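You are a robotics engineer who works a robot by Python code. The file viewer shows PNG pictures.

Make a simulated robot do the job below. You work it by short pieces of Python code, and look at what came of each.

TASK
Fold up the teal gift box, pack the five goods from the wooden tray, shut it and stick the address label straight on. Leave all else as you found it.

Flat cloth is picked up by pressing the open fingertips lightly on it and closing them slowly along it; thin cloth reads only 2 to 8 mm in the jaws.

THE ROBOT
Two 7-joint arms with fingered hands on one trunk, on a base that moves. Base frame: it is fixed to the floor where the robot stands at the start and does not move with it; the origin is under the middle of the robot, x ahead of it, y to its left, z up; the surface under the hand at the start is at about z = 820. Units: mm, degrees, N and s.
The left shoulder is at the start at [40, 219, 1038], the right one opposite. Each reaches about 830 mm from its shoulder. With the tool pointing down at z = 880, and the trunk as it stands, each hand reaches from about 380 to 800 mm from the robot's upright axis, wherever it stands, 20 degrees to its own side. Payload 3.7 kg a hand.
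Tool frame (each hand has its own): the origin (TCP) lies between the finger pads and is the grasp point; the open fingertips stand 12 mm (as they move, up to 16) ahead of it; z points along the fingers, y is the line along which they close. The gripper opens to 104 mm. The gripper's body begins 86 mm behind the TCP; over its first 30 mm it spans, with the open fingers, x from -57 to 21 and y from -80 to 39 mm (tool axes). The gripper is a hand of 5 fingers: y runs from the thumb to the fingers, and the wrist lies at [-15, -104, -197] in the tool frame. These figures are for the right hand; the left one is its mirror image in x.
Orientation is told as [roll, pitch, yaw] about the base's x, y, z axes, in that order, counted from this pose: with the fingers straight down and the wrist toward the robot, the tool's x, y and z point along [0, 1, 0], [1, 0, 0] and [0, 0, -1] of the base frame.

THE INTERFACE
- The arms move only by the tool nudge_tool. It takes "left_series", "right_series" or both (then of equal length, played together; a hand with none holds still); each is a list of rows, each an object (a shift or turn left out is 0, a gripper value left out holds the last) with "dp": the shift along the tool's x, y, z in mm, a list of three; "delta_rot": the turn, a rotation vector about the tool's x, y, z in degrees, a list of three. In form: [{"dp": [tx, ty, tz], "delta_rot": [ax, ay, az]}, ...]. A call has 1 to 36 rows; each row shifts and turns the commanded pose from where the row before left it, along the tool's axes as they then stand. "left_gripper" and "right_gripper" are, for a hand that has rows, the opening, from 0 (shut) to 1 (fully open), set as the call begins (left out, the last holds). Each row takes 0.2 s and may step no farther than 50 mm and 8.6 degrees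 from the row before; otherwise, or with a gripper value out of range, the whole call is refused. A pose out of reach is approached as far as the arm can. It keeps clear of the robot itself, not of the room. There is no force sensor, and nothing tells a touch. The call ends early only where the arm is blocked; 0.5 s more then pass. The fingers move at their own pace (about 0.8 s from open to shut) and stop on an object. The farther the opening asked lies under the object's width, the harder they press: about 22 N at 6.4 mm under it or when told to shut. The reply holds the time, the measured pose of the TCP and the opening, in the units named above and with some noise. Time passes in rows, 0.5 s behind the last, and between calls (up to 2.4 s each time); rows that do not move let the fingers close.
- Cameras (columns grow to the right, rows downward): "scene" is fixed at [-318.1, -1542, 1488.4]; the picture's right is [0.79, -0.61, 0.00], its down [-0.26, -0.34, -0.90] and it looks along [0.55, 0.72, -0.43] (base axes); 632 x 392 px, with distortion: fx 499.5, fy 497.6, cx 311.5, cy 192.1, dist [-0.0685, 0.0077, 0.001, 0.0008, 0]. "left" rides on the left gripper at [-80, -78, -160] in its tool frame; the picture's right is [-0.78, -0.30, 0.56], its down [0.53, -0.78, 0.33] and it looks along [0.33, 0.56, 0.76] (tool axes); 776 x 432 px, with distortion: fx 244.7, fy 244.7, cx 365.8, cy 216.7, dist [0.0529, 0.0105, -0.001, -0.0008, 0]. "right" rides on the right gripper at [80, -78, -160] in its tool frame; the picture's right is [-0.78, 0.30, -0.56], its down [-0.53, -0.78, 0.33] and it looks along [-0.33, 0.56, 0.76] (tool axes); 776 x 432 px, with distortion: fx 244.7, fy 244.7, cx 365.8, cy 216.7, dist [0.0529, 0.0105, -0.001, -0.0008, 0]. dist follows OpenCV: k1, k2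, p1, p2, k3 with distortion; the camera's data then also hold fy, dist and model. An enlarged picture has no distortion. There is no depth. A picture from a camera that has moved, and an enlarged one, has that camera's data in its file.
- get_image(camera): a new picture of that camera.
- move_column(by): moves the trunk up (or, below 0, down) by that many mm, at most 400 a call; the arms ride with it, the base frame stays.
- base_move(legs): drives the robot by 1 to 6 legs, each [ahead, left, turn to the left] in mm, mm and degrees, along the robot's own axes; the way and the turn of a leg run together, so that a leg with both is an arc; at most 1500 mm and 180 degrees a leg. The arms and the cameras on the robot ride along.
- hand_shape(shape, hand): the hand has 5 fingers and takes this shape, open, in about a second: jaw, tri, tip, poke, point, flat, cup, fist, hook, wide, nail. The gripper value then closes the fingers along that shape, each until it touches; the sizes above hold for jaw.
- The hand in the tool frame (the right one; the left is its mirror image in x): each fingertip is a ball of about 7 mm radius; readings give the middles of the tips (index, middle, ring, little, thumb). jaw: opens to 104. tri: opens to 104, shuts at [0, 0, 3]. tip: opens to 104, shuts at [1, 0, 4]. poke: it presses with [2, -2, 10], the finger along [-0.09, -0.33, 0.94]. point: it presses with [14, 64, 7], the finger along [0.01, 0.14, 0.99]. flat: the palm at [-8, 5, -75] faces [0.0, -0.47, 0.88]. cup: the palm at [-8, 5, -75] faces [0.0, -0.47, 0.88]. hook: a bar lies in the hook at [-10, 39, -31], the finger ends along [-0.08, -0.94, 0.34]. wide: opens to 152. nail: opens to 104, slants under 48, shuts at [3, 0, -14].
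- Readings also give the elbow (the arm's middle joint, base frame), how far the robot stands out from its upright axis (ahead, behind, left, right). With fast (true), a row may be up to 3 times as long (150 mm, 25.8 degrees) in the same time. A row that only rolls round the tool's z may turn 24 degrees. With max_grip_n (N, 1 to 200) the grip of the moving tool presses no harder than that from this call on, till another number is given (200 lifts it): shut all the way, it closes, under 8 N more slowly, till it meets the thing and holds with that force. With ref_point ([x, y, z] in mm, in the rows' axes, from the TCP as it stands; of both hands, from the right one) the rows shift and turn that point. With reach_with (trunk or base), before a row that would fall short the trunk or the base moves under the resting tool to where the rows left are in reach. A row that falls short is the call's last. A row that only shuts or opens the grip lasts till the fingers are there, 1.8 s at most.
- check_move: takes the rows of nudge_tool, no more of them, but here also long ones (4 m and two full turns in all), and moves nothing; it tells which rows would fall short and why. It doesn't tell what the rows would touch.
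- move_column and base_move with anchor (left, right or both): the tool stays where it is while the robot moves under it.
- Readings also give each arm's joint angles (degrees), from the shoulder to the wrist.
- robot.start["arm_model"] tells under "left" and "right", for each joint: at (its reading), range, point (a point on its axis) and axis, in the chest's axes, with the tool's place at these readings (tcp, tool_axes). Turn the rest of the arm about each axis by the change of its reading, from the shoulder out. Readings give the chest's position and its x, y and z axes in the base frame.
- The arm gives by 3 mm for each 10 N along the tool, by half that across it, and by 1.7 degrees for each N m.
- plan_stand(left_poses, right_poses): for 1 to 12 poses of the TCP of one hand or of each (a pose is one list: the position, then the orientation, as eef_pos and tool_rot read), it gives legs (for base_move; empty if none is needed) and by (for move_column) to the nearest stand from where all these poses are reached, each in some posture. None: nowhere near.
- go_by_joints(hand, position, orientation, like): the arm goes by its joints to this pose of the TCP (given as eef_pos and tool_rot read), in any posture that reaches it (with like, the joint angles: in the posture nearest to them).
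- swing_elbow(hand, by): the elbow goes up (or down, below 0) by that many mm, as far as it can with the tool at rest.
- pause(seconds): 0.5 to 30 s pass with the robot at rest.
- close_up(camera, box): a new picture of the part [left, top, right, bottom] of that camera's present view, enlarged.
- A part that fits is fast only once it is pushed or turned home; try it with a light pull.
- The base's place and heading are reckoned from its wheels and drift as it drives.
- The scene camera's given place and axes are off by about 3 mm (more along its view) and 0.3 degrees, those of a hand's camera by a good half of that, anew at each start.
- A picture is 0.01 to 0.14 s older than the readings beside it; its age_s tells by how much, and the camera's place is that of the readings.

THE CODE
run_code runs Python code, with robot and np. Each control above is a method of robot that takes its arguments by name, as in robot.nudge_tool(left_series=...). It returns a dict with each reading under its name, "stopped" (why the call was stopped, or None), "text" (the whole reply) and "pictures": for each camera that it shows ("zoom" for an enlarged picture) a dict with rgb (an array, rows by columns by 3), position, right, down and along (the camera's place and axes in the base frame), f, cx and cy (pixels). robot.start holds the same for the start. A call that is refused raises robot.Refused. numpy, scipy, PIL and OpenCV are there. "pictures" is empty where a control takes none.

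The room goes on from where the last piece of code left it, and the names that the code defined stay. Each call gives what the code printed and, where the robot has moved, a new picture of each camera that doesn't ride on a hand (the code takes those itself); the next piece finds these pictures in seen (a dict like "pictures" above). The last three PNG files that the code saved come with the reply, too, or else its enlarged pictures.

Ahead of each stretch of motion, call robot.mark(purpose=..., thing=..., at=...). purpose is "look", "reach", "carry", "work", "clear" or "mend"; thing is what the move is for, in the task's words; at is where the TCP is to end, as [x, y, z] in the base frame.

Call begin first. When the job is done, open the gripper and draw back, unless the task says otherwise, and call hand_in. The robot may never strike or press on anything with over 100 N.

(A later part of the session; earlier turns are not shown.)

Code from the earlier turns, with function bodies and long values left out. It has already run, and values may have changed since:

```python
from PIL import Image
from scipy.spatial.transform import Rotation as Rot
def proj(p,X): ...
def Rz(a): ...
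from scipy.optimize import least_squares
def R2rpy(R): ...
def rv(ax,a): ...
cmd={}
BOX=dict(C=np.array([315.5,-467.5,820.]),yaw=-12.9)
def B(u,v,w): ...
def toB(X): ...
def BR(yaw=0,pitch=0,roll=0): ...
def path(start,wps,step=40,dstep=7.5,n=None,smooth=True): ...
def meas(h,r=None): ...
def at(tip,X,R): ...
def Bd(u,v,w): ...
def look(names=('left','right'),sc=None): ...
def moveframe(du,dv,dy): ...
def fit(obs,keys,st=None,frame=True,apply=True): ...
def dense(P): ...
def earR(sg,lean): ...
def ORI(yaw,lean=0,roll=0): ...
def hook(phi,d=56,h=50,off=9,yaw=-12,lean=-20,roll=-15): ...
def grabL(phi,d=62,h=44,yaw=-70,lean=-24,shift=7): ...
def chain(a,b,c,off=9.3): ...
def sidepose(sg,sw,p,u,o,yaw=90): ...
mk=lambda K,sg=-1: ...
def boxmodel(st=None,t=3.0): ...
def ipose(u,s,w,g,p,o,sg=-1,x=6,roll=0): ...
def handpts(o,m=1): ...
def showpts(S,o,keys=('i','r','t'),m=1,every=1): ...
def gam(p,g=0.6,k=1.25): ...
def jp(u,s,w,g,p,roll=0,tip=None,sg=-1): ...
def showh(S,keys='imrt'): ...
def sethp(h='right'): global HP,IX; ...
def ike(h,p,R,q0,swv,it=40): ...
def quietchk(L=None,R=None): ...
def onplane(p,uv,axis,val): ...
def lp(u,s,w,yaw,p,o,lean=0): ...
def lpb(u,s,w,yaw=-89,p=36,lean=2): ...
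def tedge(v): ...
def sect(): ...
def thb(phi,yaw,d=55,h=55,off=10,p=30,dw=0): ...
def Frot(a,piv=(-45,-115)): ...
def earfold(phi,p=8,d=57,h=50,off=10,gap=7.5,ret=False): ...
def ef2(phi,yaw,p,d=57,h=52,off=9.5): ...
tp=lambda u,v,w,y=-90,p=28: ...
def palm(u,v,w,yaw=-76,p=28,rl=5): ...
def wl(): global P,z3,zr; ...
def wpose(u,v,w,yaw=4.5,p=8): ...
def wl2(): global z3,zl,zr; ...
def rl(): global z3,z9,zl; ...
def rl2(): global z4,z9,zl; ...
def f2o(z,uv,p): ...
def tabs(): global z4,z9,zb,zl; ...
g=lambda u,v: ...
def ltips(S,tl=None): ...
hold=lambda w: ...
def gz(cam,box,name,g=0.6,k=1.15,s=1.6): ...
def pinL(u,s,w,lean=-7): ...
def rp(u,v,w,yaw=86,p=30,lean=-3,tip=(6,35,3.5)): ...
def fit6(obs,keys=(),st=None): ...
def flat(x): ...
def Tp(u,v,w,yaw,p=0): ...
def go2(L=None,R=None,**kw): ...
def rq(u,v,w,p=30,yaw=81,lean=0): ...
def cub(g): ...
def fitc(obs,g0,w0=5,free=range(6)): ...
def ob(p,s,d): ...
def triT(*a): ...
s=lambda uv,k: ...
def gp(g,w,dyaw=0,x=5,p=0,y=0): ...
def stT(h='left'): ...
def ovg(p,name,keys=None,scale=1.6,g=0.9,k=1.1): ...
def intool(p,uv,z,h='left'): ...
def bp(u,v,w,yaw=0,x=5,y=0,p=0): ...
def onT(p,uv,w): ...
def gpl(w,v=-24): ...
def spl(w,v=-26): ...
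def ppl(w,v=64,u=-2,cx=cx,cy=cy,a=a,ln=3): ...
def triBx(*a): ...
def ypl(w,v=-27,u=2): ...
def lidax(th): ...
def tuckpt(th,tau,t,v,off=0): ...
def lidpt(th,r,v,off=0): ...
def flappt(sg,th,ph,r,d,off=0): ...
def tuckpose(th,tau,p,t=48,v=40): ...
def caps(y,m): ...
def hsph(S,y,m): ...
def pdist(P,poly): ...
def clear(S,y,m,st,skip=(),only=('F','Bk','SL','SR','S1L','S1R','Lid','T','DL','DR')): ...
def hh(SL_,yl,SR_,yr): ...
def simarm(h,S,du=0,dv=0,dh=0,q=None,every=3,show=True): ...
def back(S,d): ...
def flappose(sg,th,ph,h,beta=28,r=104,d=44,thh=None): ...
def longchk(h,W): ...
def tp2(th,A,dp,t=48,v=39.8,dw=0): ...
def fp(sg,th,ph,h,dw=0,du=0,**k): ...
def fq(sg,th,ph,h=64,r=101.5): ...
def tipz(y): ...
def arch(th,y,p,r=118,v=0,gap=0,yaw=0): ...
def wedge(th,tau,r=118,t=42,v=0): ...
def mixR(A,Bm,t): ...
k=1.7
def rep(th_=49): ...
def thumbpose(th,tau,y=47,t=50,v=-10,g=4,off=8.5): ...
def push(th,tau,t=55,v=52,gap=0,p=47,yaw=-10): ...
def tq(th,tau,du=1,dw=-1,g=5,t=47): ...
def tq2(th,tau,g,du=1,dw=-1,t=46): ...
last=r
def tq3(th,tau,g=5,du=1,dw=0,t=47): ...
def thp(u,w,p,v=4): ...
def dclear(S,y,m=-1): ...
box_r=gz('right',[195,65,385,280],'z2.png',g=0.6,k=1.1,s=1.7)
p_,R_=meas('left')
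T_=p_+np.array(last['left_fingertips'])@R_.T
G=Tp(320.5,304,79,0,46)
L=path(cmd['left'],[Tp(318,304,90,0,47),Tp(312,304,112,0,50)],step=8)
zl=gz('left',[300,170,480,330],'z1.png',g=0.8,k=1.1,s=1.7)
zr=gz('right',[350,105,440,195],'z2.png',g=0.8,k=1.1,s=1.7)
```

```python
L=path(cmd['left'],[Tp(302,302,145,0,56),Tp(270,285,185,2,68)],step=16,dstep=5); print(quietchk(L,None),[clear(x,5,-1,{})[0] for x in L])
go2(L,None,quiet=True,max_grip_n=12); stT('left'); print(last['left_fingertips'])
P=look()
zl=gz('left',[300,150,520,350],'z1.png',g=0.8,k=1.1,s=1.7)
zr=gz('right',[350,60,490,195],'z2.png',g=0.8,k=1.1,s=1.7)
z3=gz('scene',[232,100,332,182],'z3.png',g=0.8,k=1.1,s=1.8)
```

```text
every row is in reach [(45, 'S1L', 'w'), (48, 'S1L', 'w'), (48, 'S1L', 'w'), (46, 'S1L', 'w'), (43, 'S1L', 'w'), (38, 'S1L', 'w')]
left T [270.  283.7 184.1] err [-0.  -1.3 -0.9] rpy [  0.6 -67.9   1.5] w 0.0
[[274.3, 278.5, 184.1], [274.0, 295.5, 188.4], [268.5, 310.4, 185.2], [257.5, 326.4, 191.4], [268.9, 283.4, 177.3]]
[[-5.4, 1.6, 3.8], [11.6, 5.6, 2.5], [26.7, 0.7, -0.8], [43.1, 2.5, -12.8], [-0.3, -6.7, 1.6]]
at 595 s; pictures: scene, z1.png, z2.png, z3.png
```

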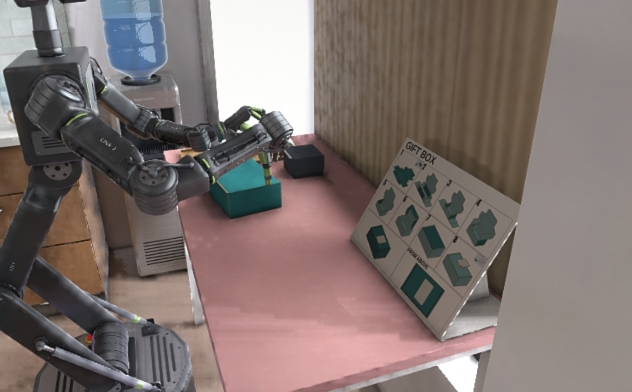

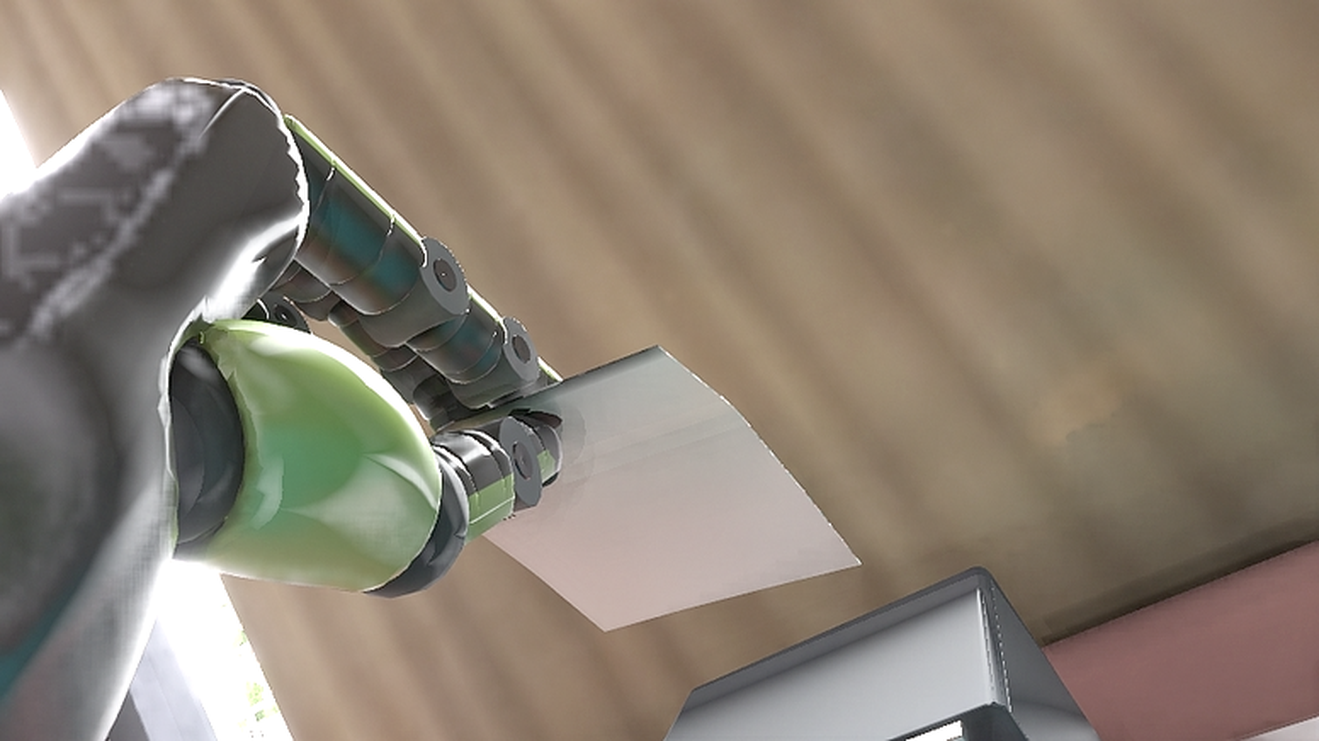

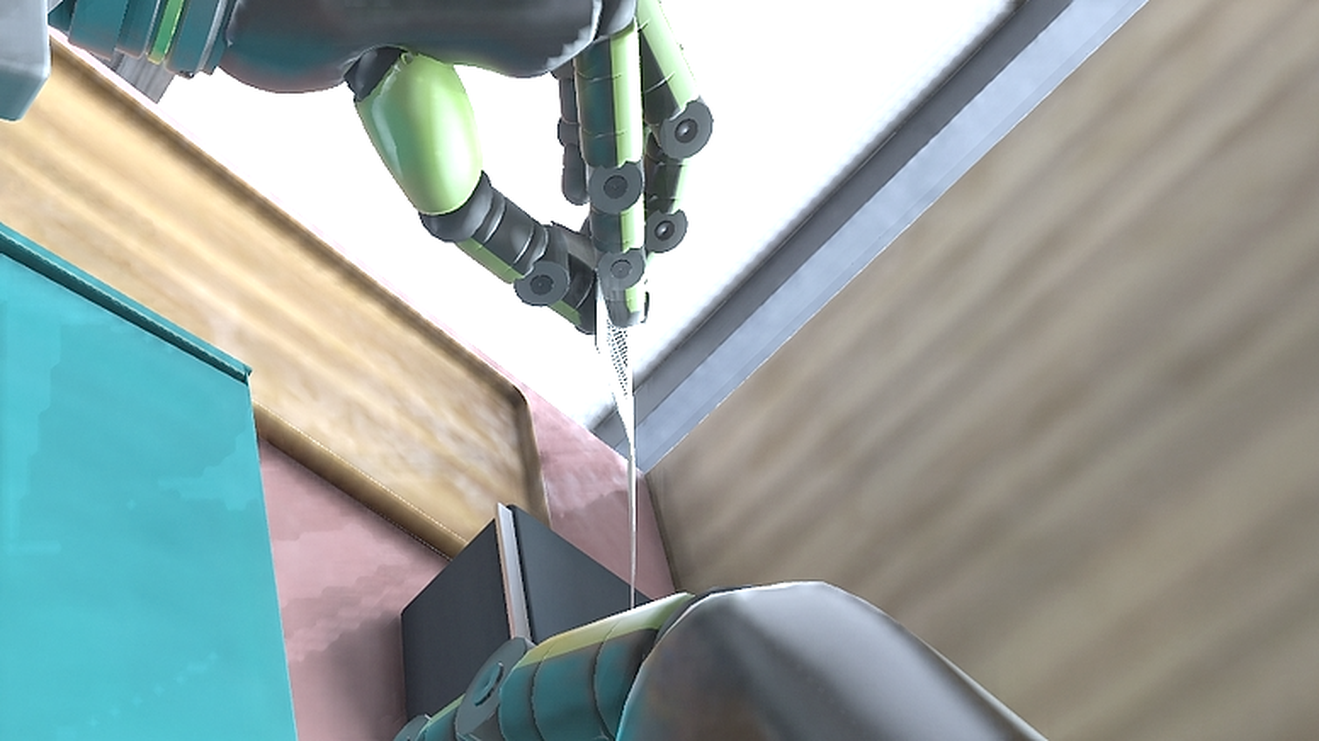

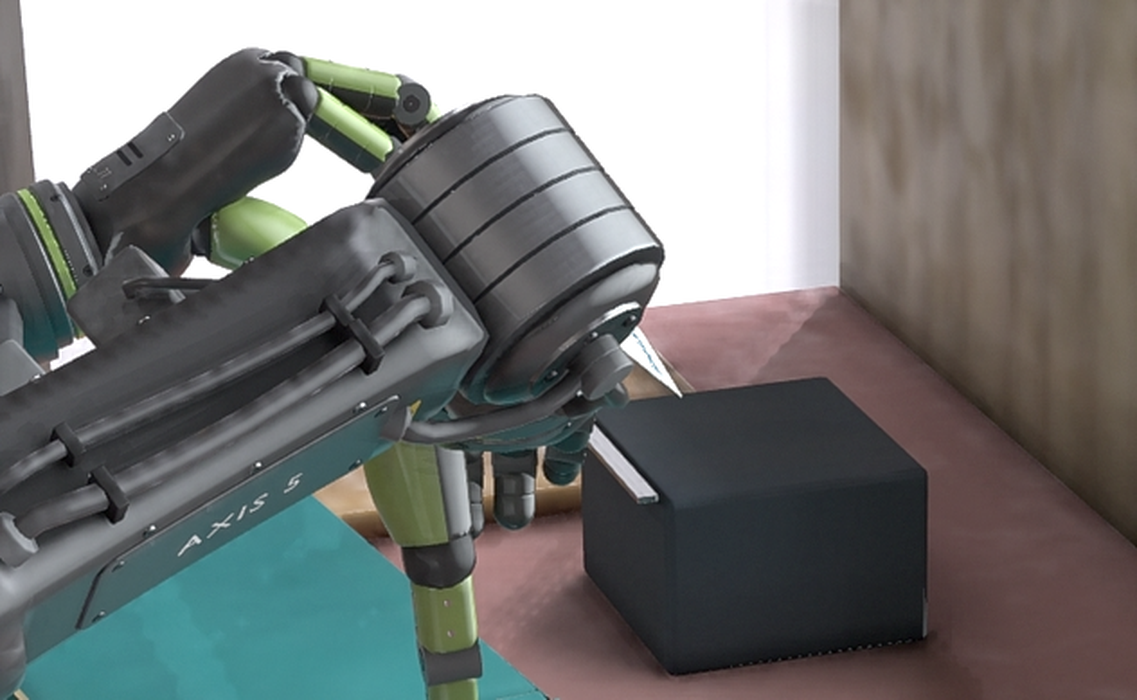

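```python
def labfit(obs,x0=None,bend=True,verbose=True):
    """obs: (pic,uv,(a,b)); a along from the near edge, b to the left; pose in the left tool frame"""
    p,R=meas('left')
    def pt(x,a,b):
        Rm=Rot.from_rotvec(np.radians(x[3:6])).as_matrix(); k_=np.radians(x[6])
        l=np.array([b,0,a]) if a<=30 else np.array([b,-(a-30)*np.sin(k_),30+(a-30)*np.cos(k_)])
        return p+R@(x[:3]+Rm@l)
    def res(x):
        out=[]
        for pic,uv,ab in obs:
            X=pt(x,*ab); d=(X-pic['position'])@pic['along']; out+=list((proj(pic,X)-np.array(uv))*d/pic['f'])
        return np.r_[out,x[6]*0.03]
    o=least_squares(res,x0 if x0 is not None else [0,0,-10,20,0,0,5]); x=o.x
    C={n:pt(x,*ab) for n,ab in {'nearR':(0,-38),'nearL':(0,38),'farR':(114,-38),'farL':(114,38)}.items()}
    if verbose:
        print('x',x.round(1),'res',o.fun.round(1)); print({n:(R.T@(X-p)).round(1).tolist() for n,X in C.items()}); print({n:toB(X).round(1).tolist() for n,X in C.items()})
    return x,{n:R.T@(X-p) for n,X in C.items()}
obs=[(zl,s((658,345),k),(0,-38)),(zl,s((861,563),k),(114,-38)),(zl,s((605,631),k),(114,38)),(zr,s((596,345),k),(0,-38)),(zr,s((551,224),k),(0,38))]
xl,LC=labfit(obs)
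```

```text
x [  1.2  -7.5  -9.3 -23.9   1.1   2.9  49.7] res [ 1.8  2.7 -0.4 -4.8  1.1  4.4 -1.8  1.1  3.6 -3.8  1.5]
{'nearR': [-36.8, -9.2, -8.2], 'nearL': [39.1, -5.9, -10.4], 'farR': [-32.7, -33.6, 94.8], 'farL': [43.2, -30.2, 92.6]}
{'nearR': [132.6, 57.4, 178.5], 'nearL': [140.2, 132.9, 182.7], 'farR': [218.9, 52.2, 117.2], 'farL': [226.4, 127.7, 121.5]}
at 595 s; pictures: none, as the robot has not moved
```

```python
oR=[(box_r,s((556,46),k),'SL',1),(box_r,s((851,217),k),'SL',2),(box_r,s((905,613),k),'SR',2),(box_r,s((441,484),k),'SR',1),(box_r,s((375,621),k),'SR',0),(box_r,s((793,700),k),'SR',3),(box_r,s((449,477),k),'F',1),(box_r,s((508,231),k),'F',2),(box_r,s((519,197),k),'F',4)]
x=fit(oR,['F'],apply=False); fit6(oR,['F'])
p,R=meas('left'); print(toB(p),R2rpy(Rz(-BOX['yaw'])@R))
moveframe(*x[:3])
far=(LC['farR']+LC['farL'])/2
H0=at(far,B(57,-20.6,101),BR(-2.3,-68)); print(toB(H0[0]))
L=path(cmd['left'],[(B(60,35,180),mixR(cmd['left'][1],H0[1],0.6)),H0],step=26); print(len(L),quietchk(L,None),min(clear(x_,5,-1,{})[0] for x_ in L),hh(H0,5,cmd['right'],48))
go2(L,None,max_grip_n=12); print(last['left_fingertips'])
P=look()
zl=gz('left',[300,150,620,400],'z1.png',g=0.8,k=1.1,s=1.7)
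zr=gz('right',[195,65,385,280],'z2.png',g=0.8,k=1.1,s=1.7)
z3=gz('scene',[195,120,295,225],'z3.png',g=0.8,k=1.1,s=1.8)
```

```text
frame [ 6.   0.6 -0.2] {'F': np.float64(88.5)} res mm [-1.1 -1.1  1.   0.8  0.8  0.5  0.7 -0.1 -0.8 -0.8  0.2 -0.1 -0.2  0.6  0.5  0.2 -0.2 -0.8]
6dof [ 6.6  1.6 -1.   0.  -0.3 -0.3 88.5] res [-1.1 -0.3  0.9  0.9  0.3  0.1  0.5 -0.1 -0.4 -1.   0.2 -0.6 -0.3  0.6  0.4  0.7 -0.3 -0.3]
[147.7  92.7 184.1] [  0.6 -67.9  -6.9]
[-18.1 -22.8 165.7]
8 every row is in reach (40, 'F', 'w') (113, 'f', 'f')
left B [-18.7 -23.6 165.3] err [-0.6 -0.8 -0.4] rpy [  0.8 -68.2  -3.3] aerr 0.5 w 0.0 q [ 24.   9. -75. 104. -78. -83.  80.]
   index [-14.9 -29.2 165.3] mid [-13.9 -13.2 169.2] thumb [-19.7 -23.8 158.5] | tool [-5.4, 1.6, 3.8] [-0.3, -6.7, 1.6]
[[-5.4, 1.6, 3.8], [10.6, 5.2, 2.6], [26.7, 0.7, -0.8], [43.1, 2.5, -12.8], [-0.3, -6.7, 1.6]]
at 597 s; pictures: scene, z1.png, z2.png, z3.png
```

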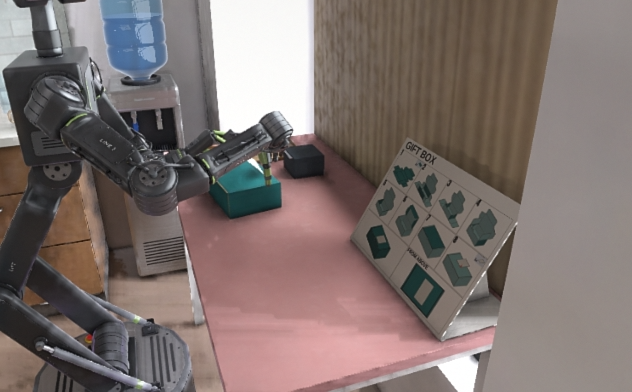

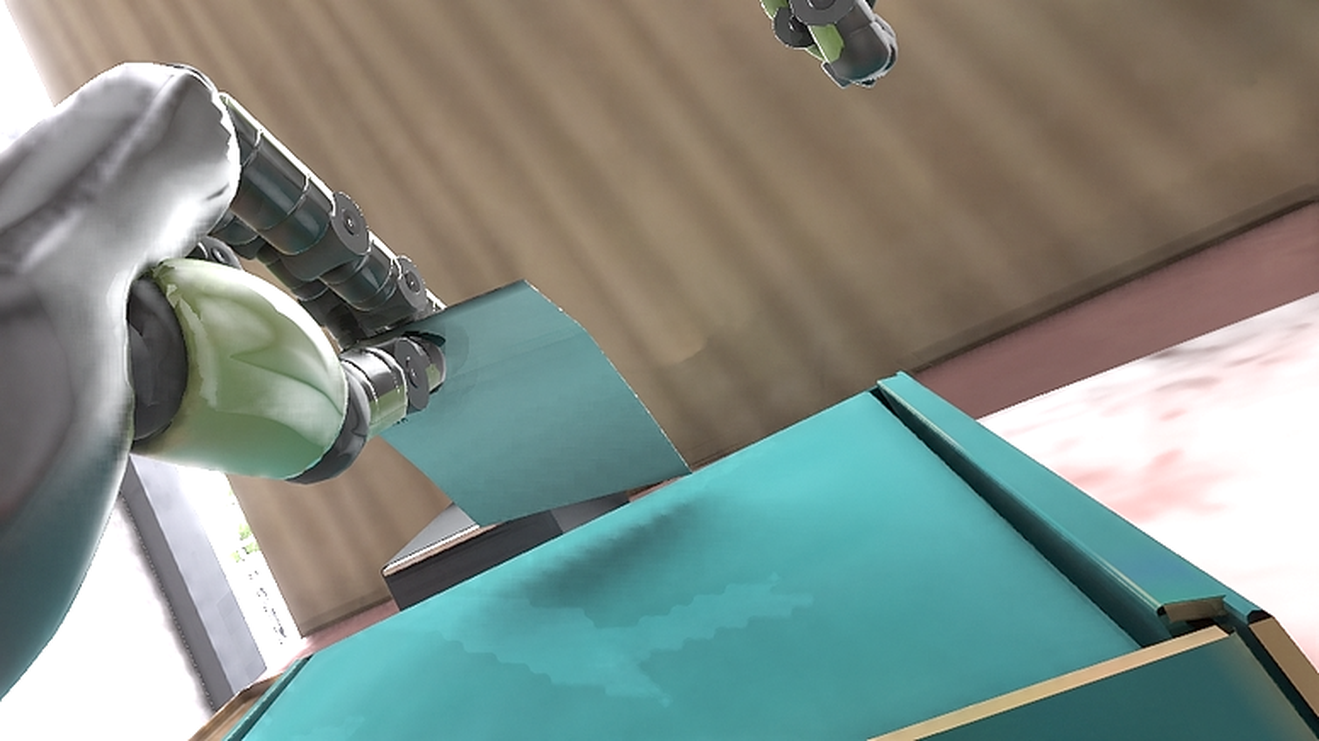

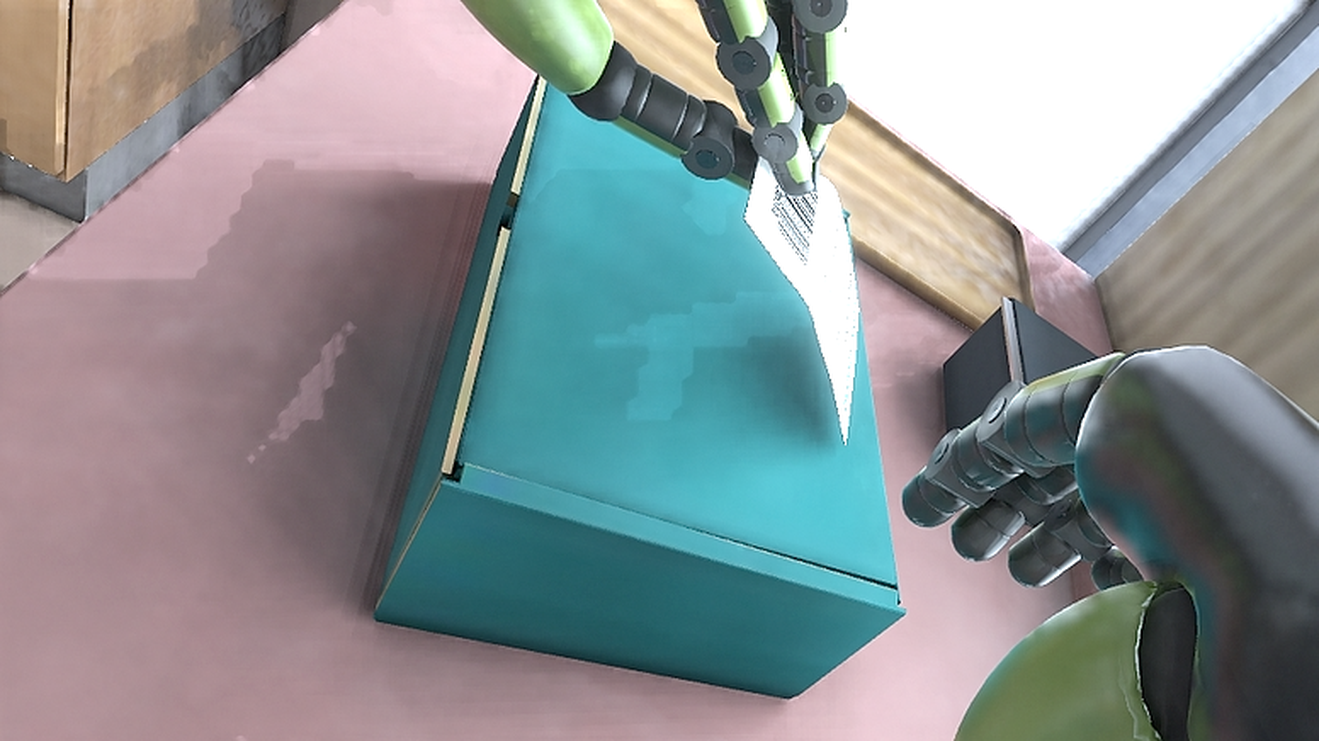

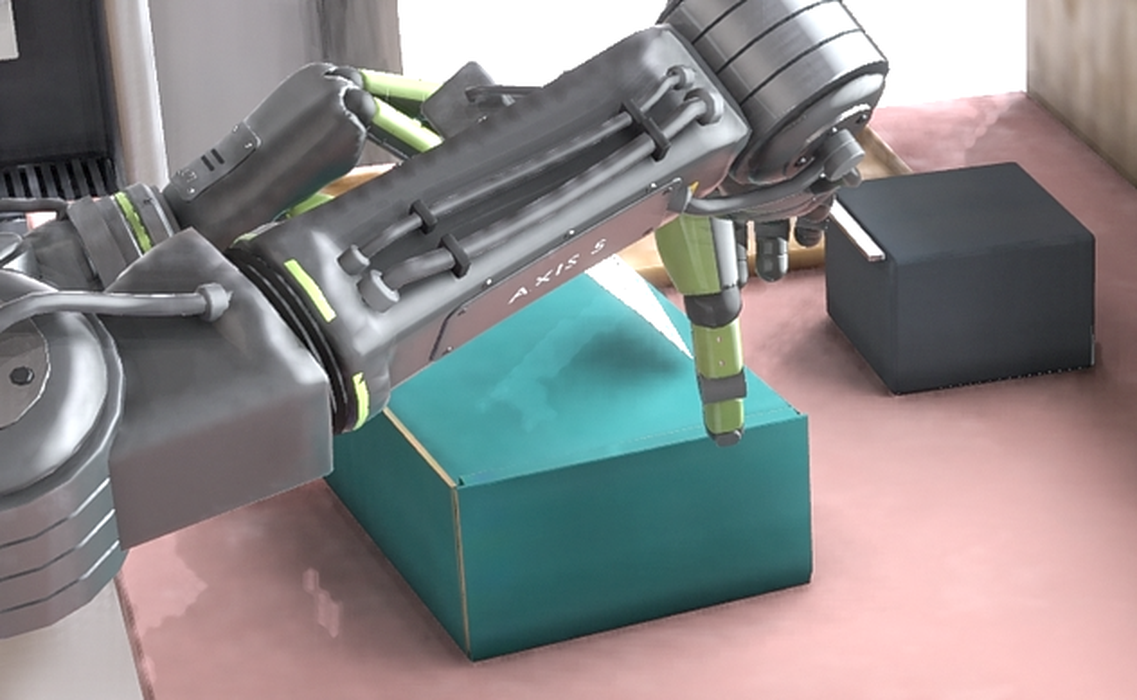

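```python
zr2=gz('right',[300,110,365,220],'z2.png',g=1.3,k=1.0,s=1.7)
zl2=gz('left',[360,215,560,345],'z1.png',g=0.8,k=1.1,s=1.7)
for n,a,b in [('farR',(692,472),(845,445)),('farL',(481,526),(861,315)),('nearR',(524,280),(744,219)),('SR2',(901,372),(905,611)),('SR1',(1265,617),(441,483)),('F1',(1222,631),(449,475)),('lid0',(871,392),(893,583))]:
    print(n,triBx((zl,s(a,k)),(zr,s(b,k))))
```

```text
farR (array([ 55.5, -55.9,  89.2]), [0.6, 0.6])
farL (array([64.6, 19.6, 99.9]), [1.7, 1.7])
nearR (array([-30.9, -60.5, 161.7]), [0.7, 0.7])
SR2 (array([  80. , -124.7,   83.8]), [0.2, 0.2])
SR1 (array([ -80.5, -124.9,   82.6]), [0.2, 0.2])
F1 (array([ -79. , -120.8,   81.7]), [0.2, 0.2])
lid0 (array([  75.8, -113.5,   83.5]), [0.1, 0.1])
at 597 s; pictures: z2.png, z1.png
```

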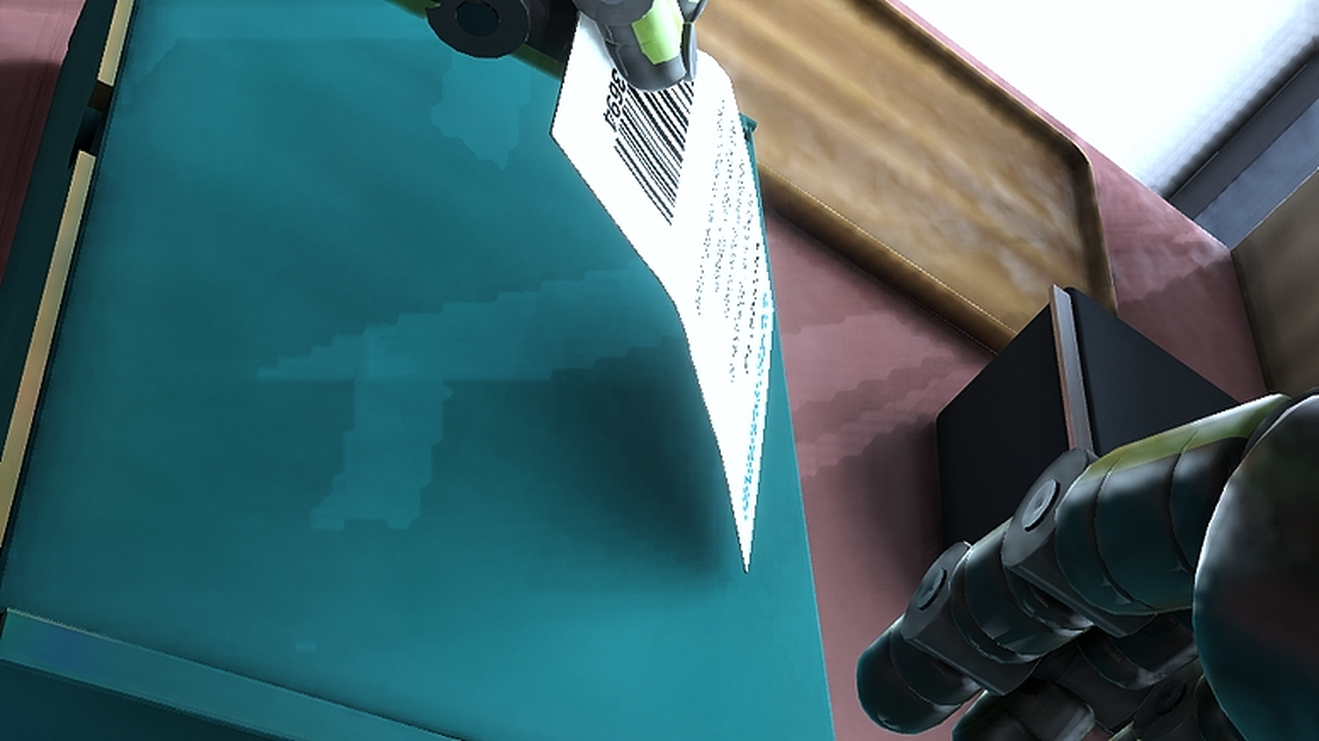

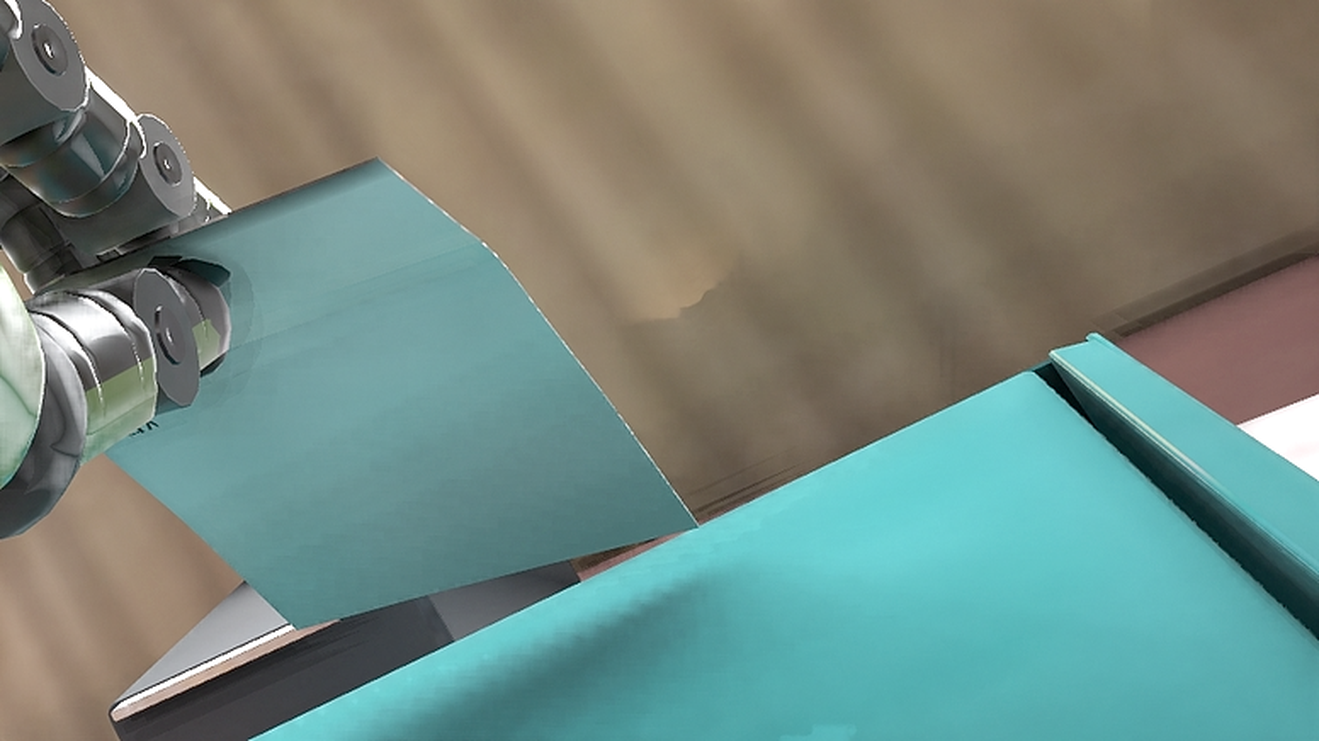

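```python
Q={}
for n,a,b in [('farR',(697,525),(747,573)),('farL',(297,629),(774,306)),('nearR',(377,157),(552,134)),('kinkR',(492,252),(678,308))]:
    Q[n],e=triBx((zl2,s(a,k)),(zr2,s(b,k))); print(n,Q[n],e)
print('far edge',np.linalg.norm(Q['farL']-Q['farR']),'seg1',np.linalg.norm(Q['kinkR']-Q['nearR']),'rest',np.linalg.norm(Q['farR']-Q['kinkR']))
e=(Q['farL']-Q['farR']); e/=np.linalg.norm(e); d1=Q['kinkR']-Q['nearR']; d2=Q['farR']-Q['kinkR']
print('edge dir',e.round(3),'dots',d1@e/np.linalg.norm(d1),d2@e/np.linalg.norm(d2),'slopes',[np.degrees(np.arctan2(-d[2],np.hypot(d[0],d[1]))) for d in (d1,d2)])
print('hinge axis from the long edge',(lambda n:n/np.linalg.norm(n))(np.cross(d1,d2)).round(3))
print('kinkL pred px',(proj(zr2,B(*(Q['kinkR']+76*e)))*k).round(),'near edge pt',(proj(zr2,B(*(Q['nearR']+25*e)))*k).round(),(proj(zl2,B(*(Q['nearR']+35*e)))*k).round())
```

```text
farR [ 55.8 -55.7  89.1] [0.6, 0.6]
farL [ 62.1  19.8 101.2] [0.2, 0.2]
nearR [-30.8 -60.4 162.1] [0.8, 0.8]
kinkR [  3.3 -60.4 144.5] [1.3, 1.3]
far edge 76.72255209519558 seg1 38.374079793527294 rest 76.46894794620887
edge dir [0.1 1.  0.2] dots 0.0006351562727622428 0.0026010360866895355 slopes [np.float64(27.299572211332798), np.float64(46.4253642938574)]
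hinge axis from the long edge [0.1 1.  0.2]
kinkL pred px [720.  18.] near edge pt [575.  23.] [142. 256.]
at 597 s; pictures: none, as the robot has not moved
```

```python
p,R=meas('left'); pc,Rc=cmd['left']
ew=Bd(*e); tgt=Bd(0,1,0); ax=np.cross(ew,tgt); Mc=rv(ax/np.linalg.norm(ax),np.degrees(np.arcsin(np.linalg.norm(ax))))
# points in the commanded tool frame
farm=Rc.T@(B(*((Q['farR']+Q['farL'])/2))-pc); hin1=Rc.T@(B(*(Q['kinkR']+38*e))-pc)
Rn=Mc@Rc; print(R2rpy(Rz(-BOX['yaw'])@Rn),farm.round(1),hin1.round(1))
H1=at(farm,B(57,-20.6,89),Rn); print(toB(H1[0]),clear(H1,5,-1,{}))
L=path(cmd['left'],[H1],step=4,dstep=3); print(len(L),quietchk(L,None))
go2(L,None,max_grip_n=12)
zr2=gz('right',[300,110,365,220],'z2.png',g=1.3,k=1.0,s=1.7)
zl2=gz('left',[360,215,560,345],'z1.png',g=0.8,k=1.1,s=1.7)
```

```text
[-23.1 -66.3  23.8] [  8.  -36.6  97.6] [ 0.8 -4.9 28.4]
[-19.8 -20.6 159.9] [(42, 'F', 't'), (45, 'Lid', 't'), (45, 'T', 't')]
4 every row is in reach
left B [-21.  -21.7 157.5] err [-1.1 -1.1 -2.4] rpy [-23.3 -66.3  24.2] aerr 0.2 w 0.0 q [ 22.   4. -74.  99. -82. -88.  89.]
   index [-16.6 -26.9 158.4] mid [-17.9  -8.6 159.9] thumb [-21.9 -23.2 150.8] | tool [-5.4, 1.6, 3.8] [-0.3, -6.7, 1.6]
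at 598 s; pictures: scene, z2.png, z1.png
```

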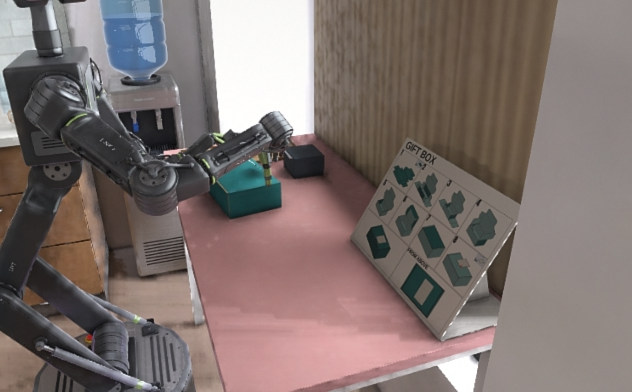

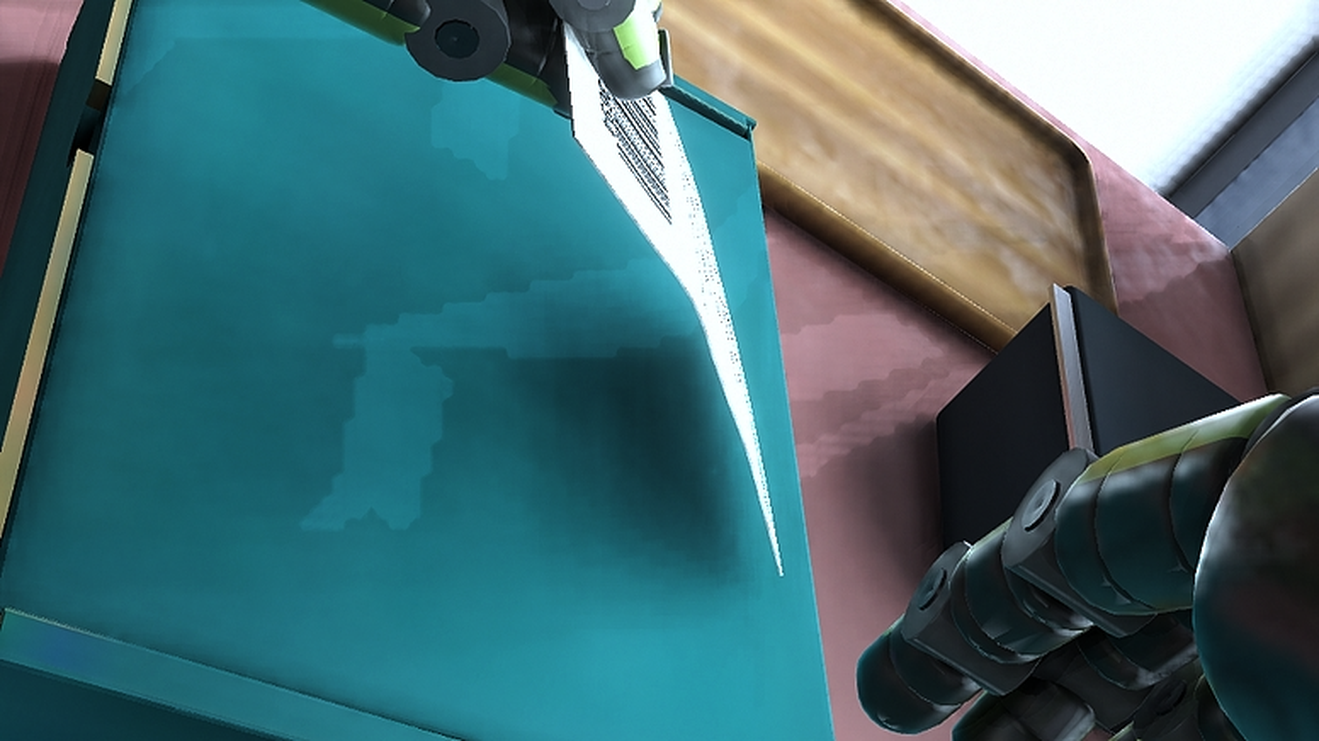

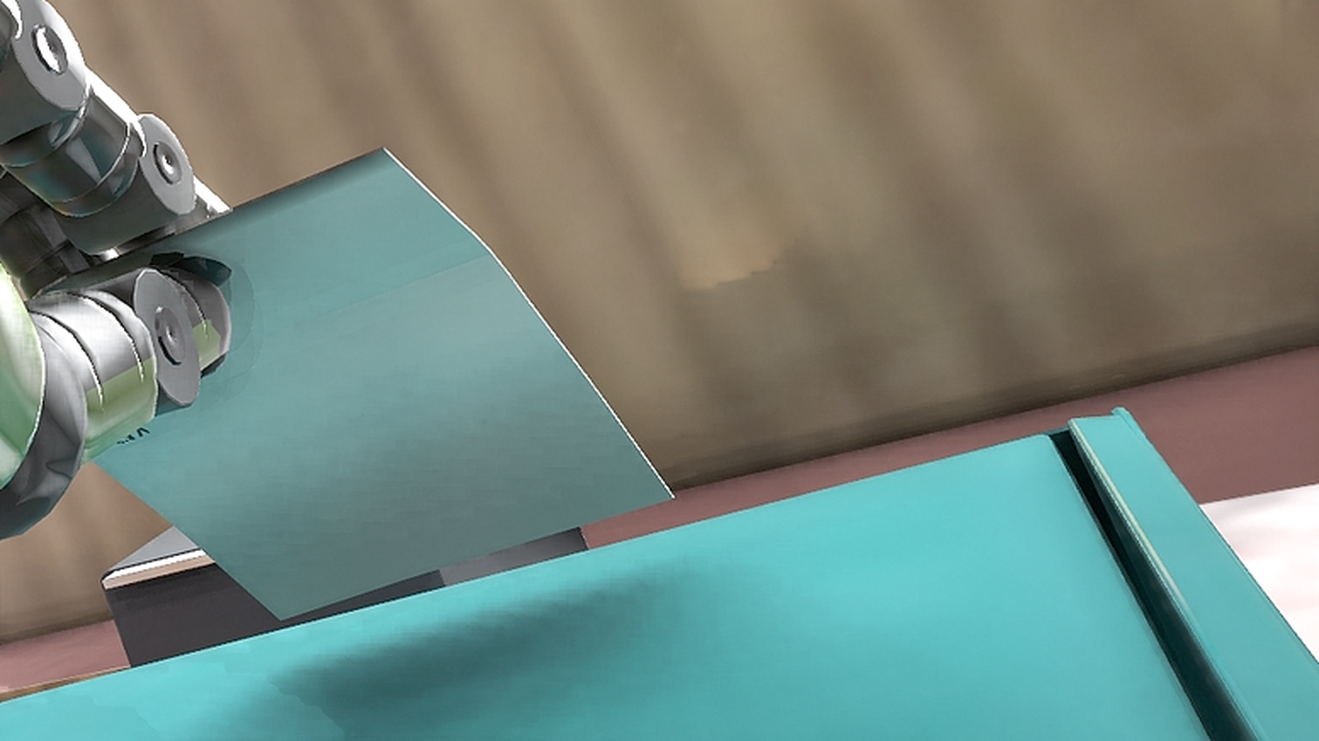

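```python
import inspect
print(cmd)
k=1.7
for n,a,b in [('farR',(675,497),(782,576)),('nearR',(385,148),(573,136)),('kinkR',(488,247),(693,303))]:
    print(n,triBx((zl2,s(a,k)),(zr2,s(b,k))))
```

```text
{'left': (array([ 323.9, -312.6,  979.9]), array([[ 0.1,  0.4,  0.9],
       [ 1. ,  0.1, -0.2],
       [-0.2,  0.9, -0.4]])), 'right': (array([ 320.2, -494.1,  980. ]), array([[-0.9,  0.5,  0.1],
       [ 0.5,  0.8,  0.2],
       [ 0. ,  0.3, -1. ]]))}
farR (array([ 62.4, -56.4,  92. ]), [0.1, 0.1])
nearR (array([-27.5, -60.1, 162.7]), [0.3, 0.3])
kinkR (array([  6.1, -58.6, 144.9]), [0.8, 0.8])
at 598 s; pictures: none, as the robot has not moved
```

```python
p,R=meas('left')
pl=robot.get_image(camera='left')['pictures']['left']; pr=robot.get_image(camera='right')['pictures']['right']
Image.fromarray(pl['rgb']).resize((1552,864),Image.LANCZOS).save('a_l.png')
Image.fromarray(pr['rgb']).resize((1552,864),Image.LANCZOS).save('a_r.png')
ps=robot.get_image(camera='scene')['pictures']['scene']
c=proj(ps,B(0,-20,110)); print(c)
zs=gz('scene',[int(c[0]-55),int(c[1]-45),int(c[0]+55),int(c[1]+35)],'a_s.png',g=0.8,k=1.0,s=1.6)
```

```text
[237.3 165.2]
at 598 s; pictures: a_l.png, a_r.png, a_s.png
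```

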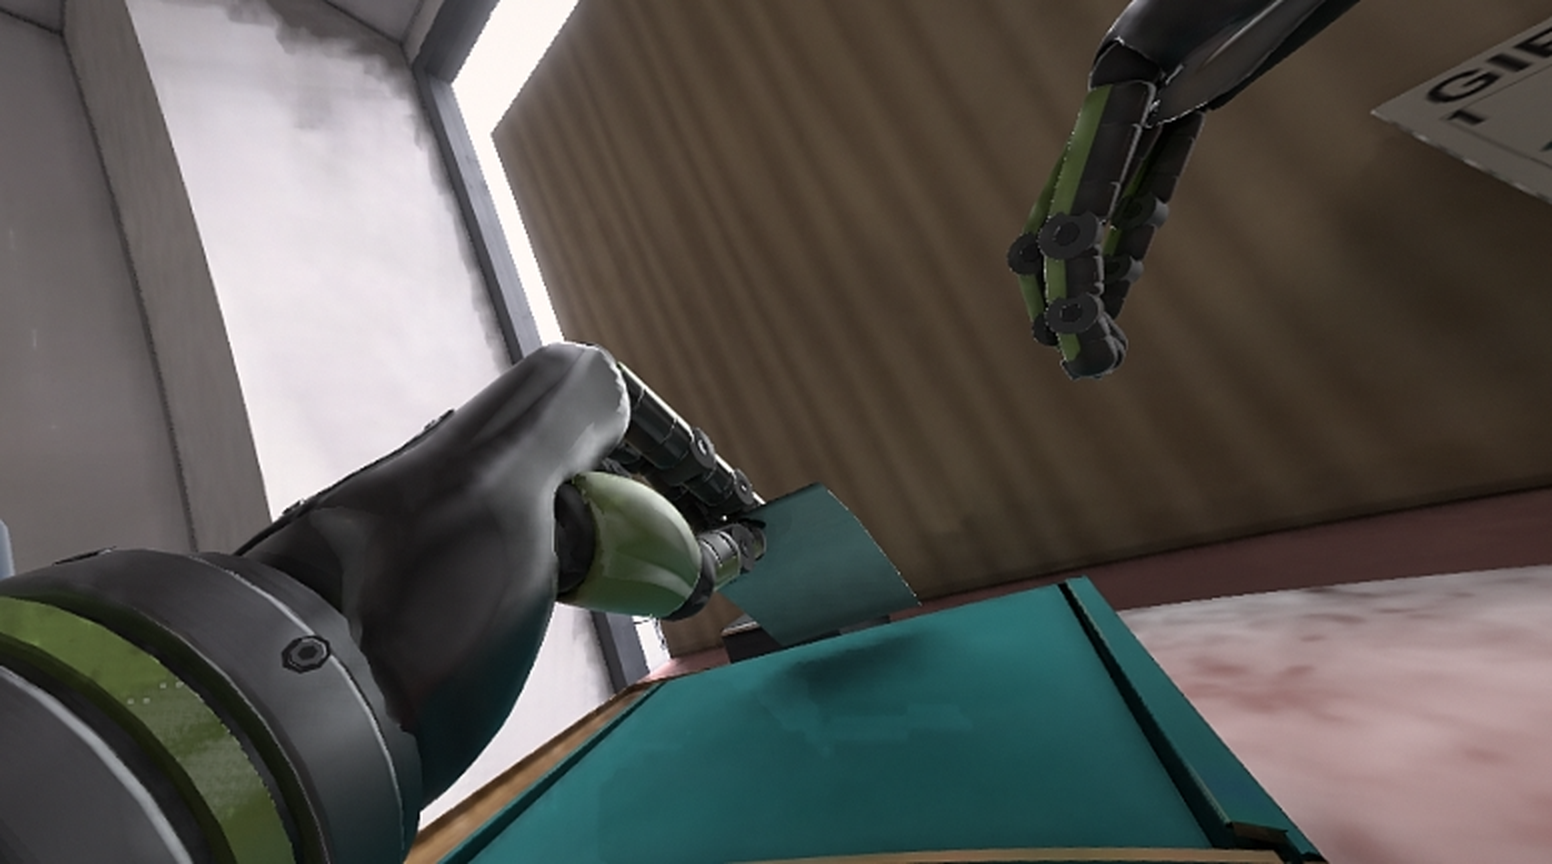

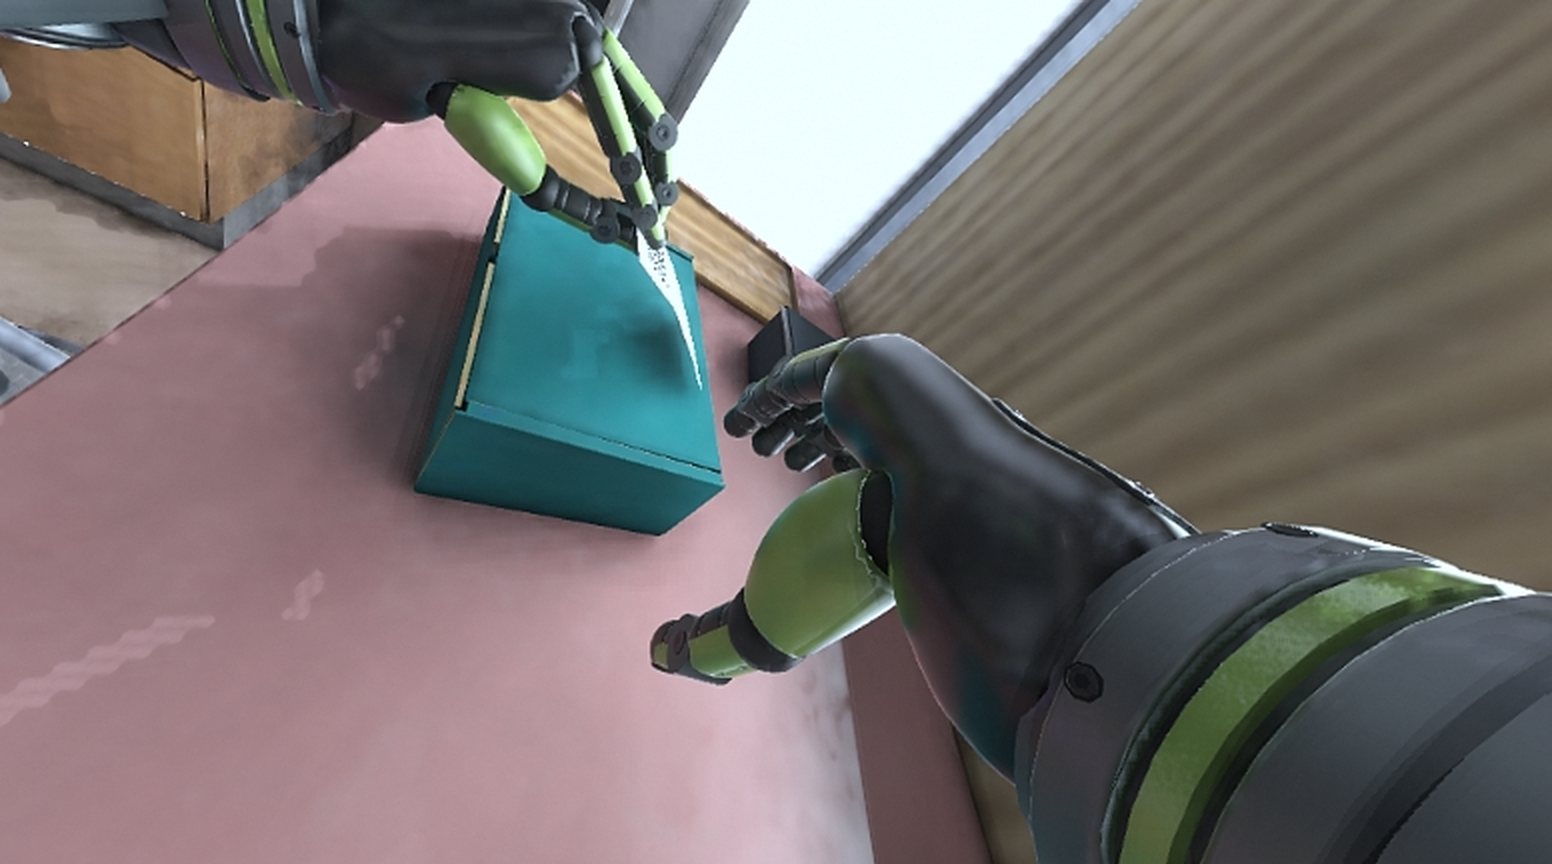

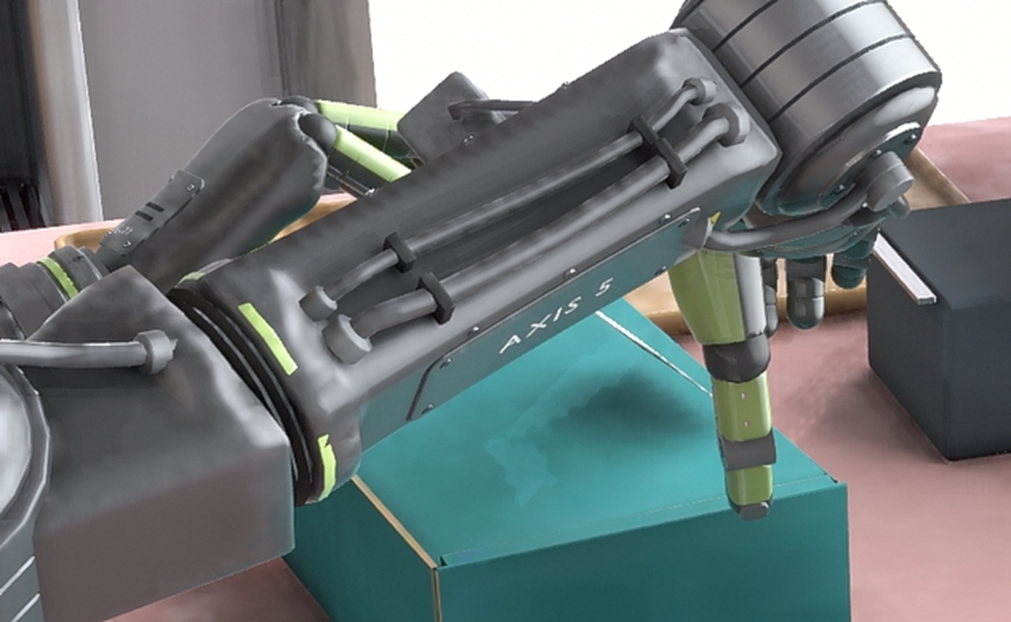

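```python
zl3=gz('left',[345,230,475,335],'zl3.png',g=0.6,k=1.15,s=1.7)
zr3=gz('right',[285,100,385,205],'zr3.png',g=1.0,k=1.0,s=1.7)
print(zl3['rgb'].shape,zr3['rgb'].shape)
```

```text
(436, 776, 3) (436, 776, 3)
at 598 s; pictures: zl3.png, zr3.png
```

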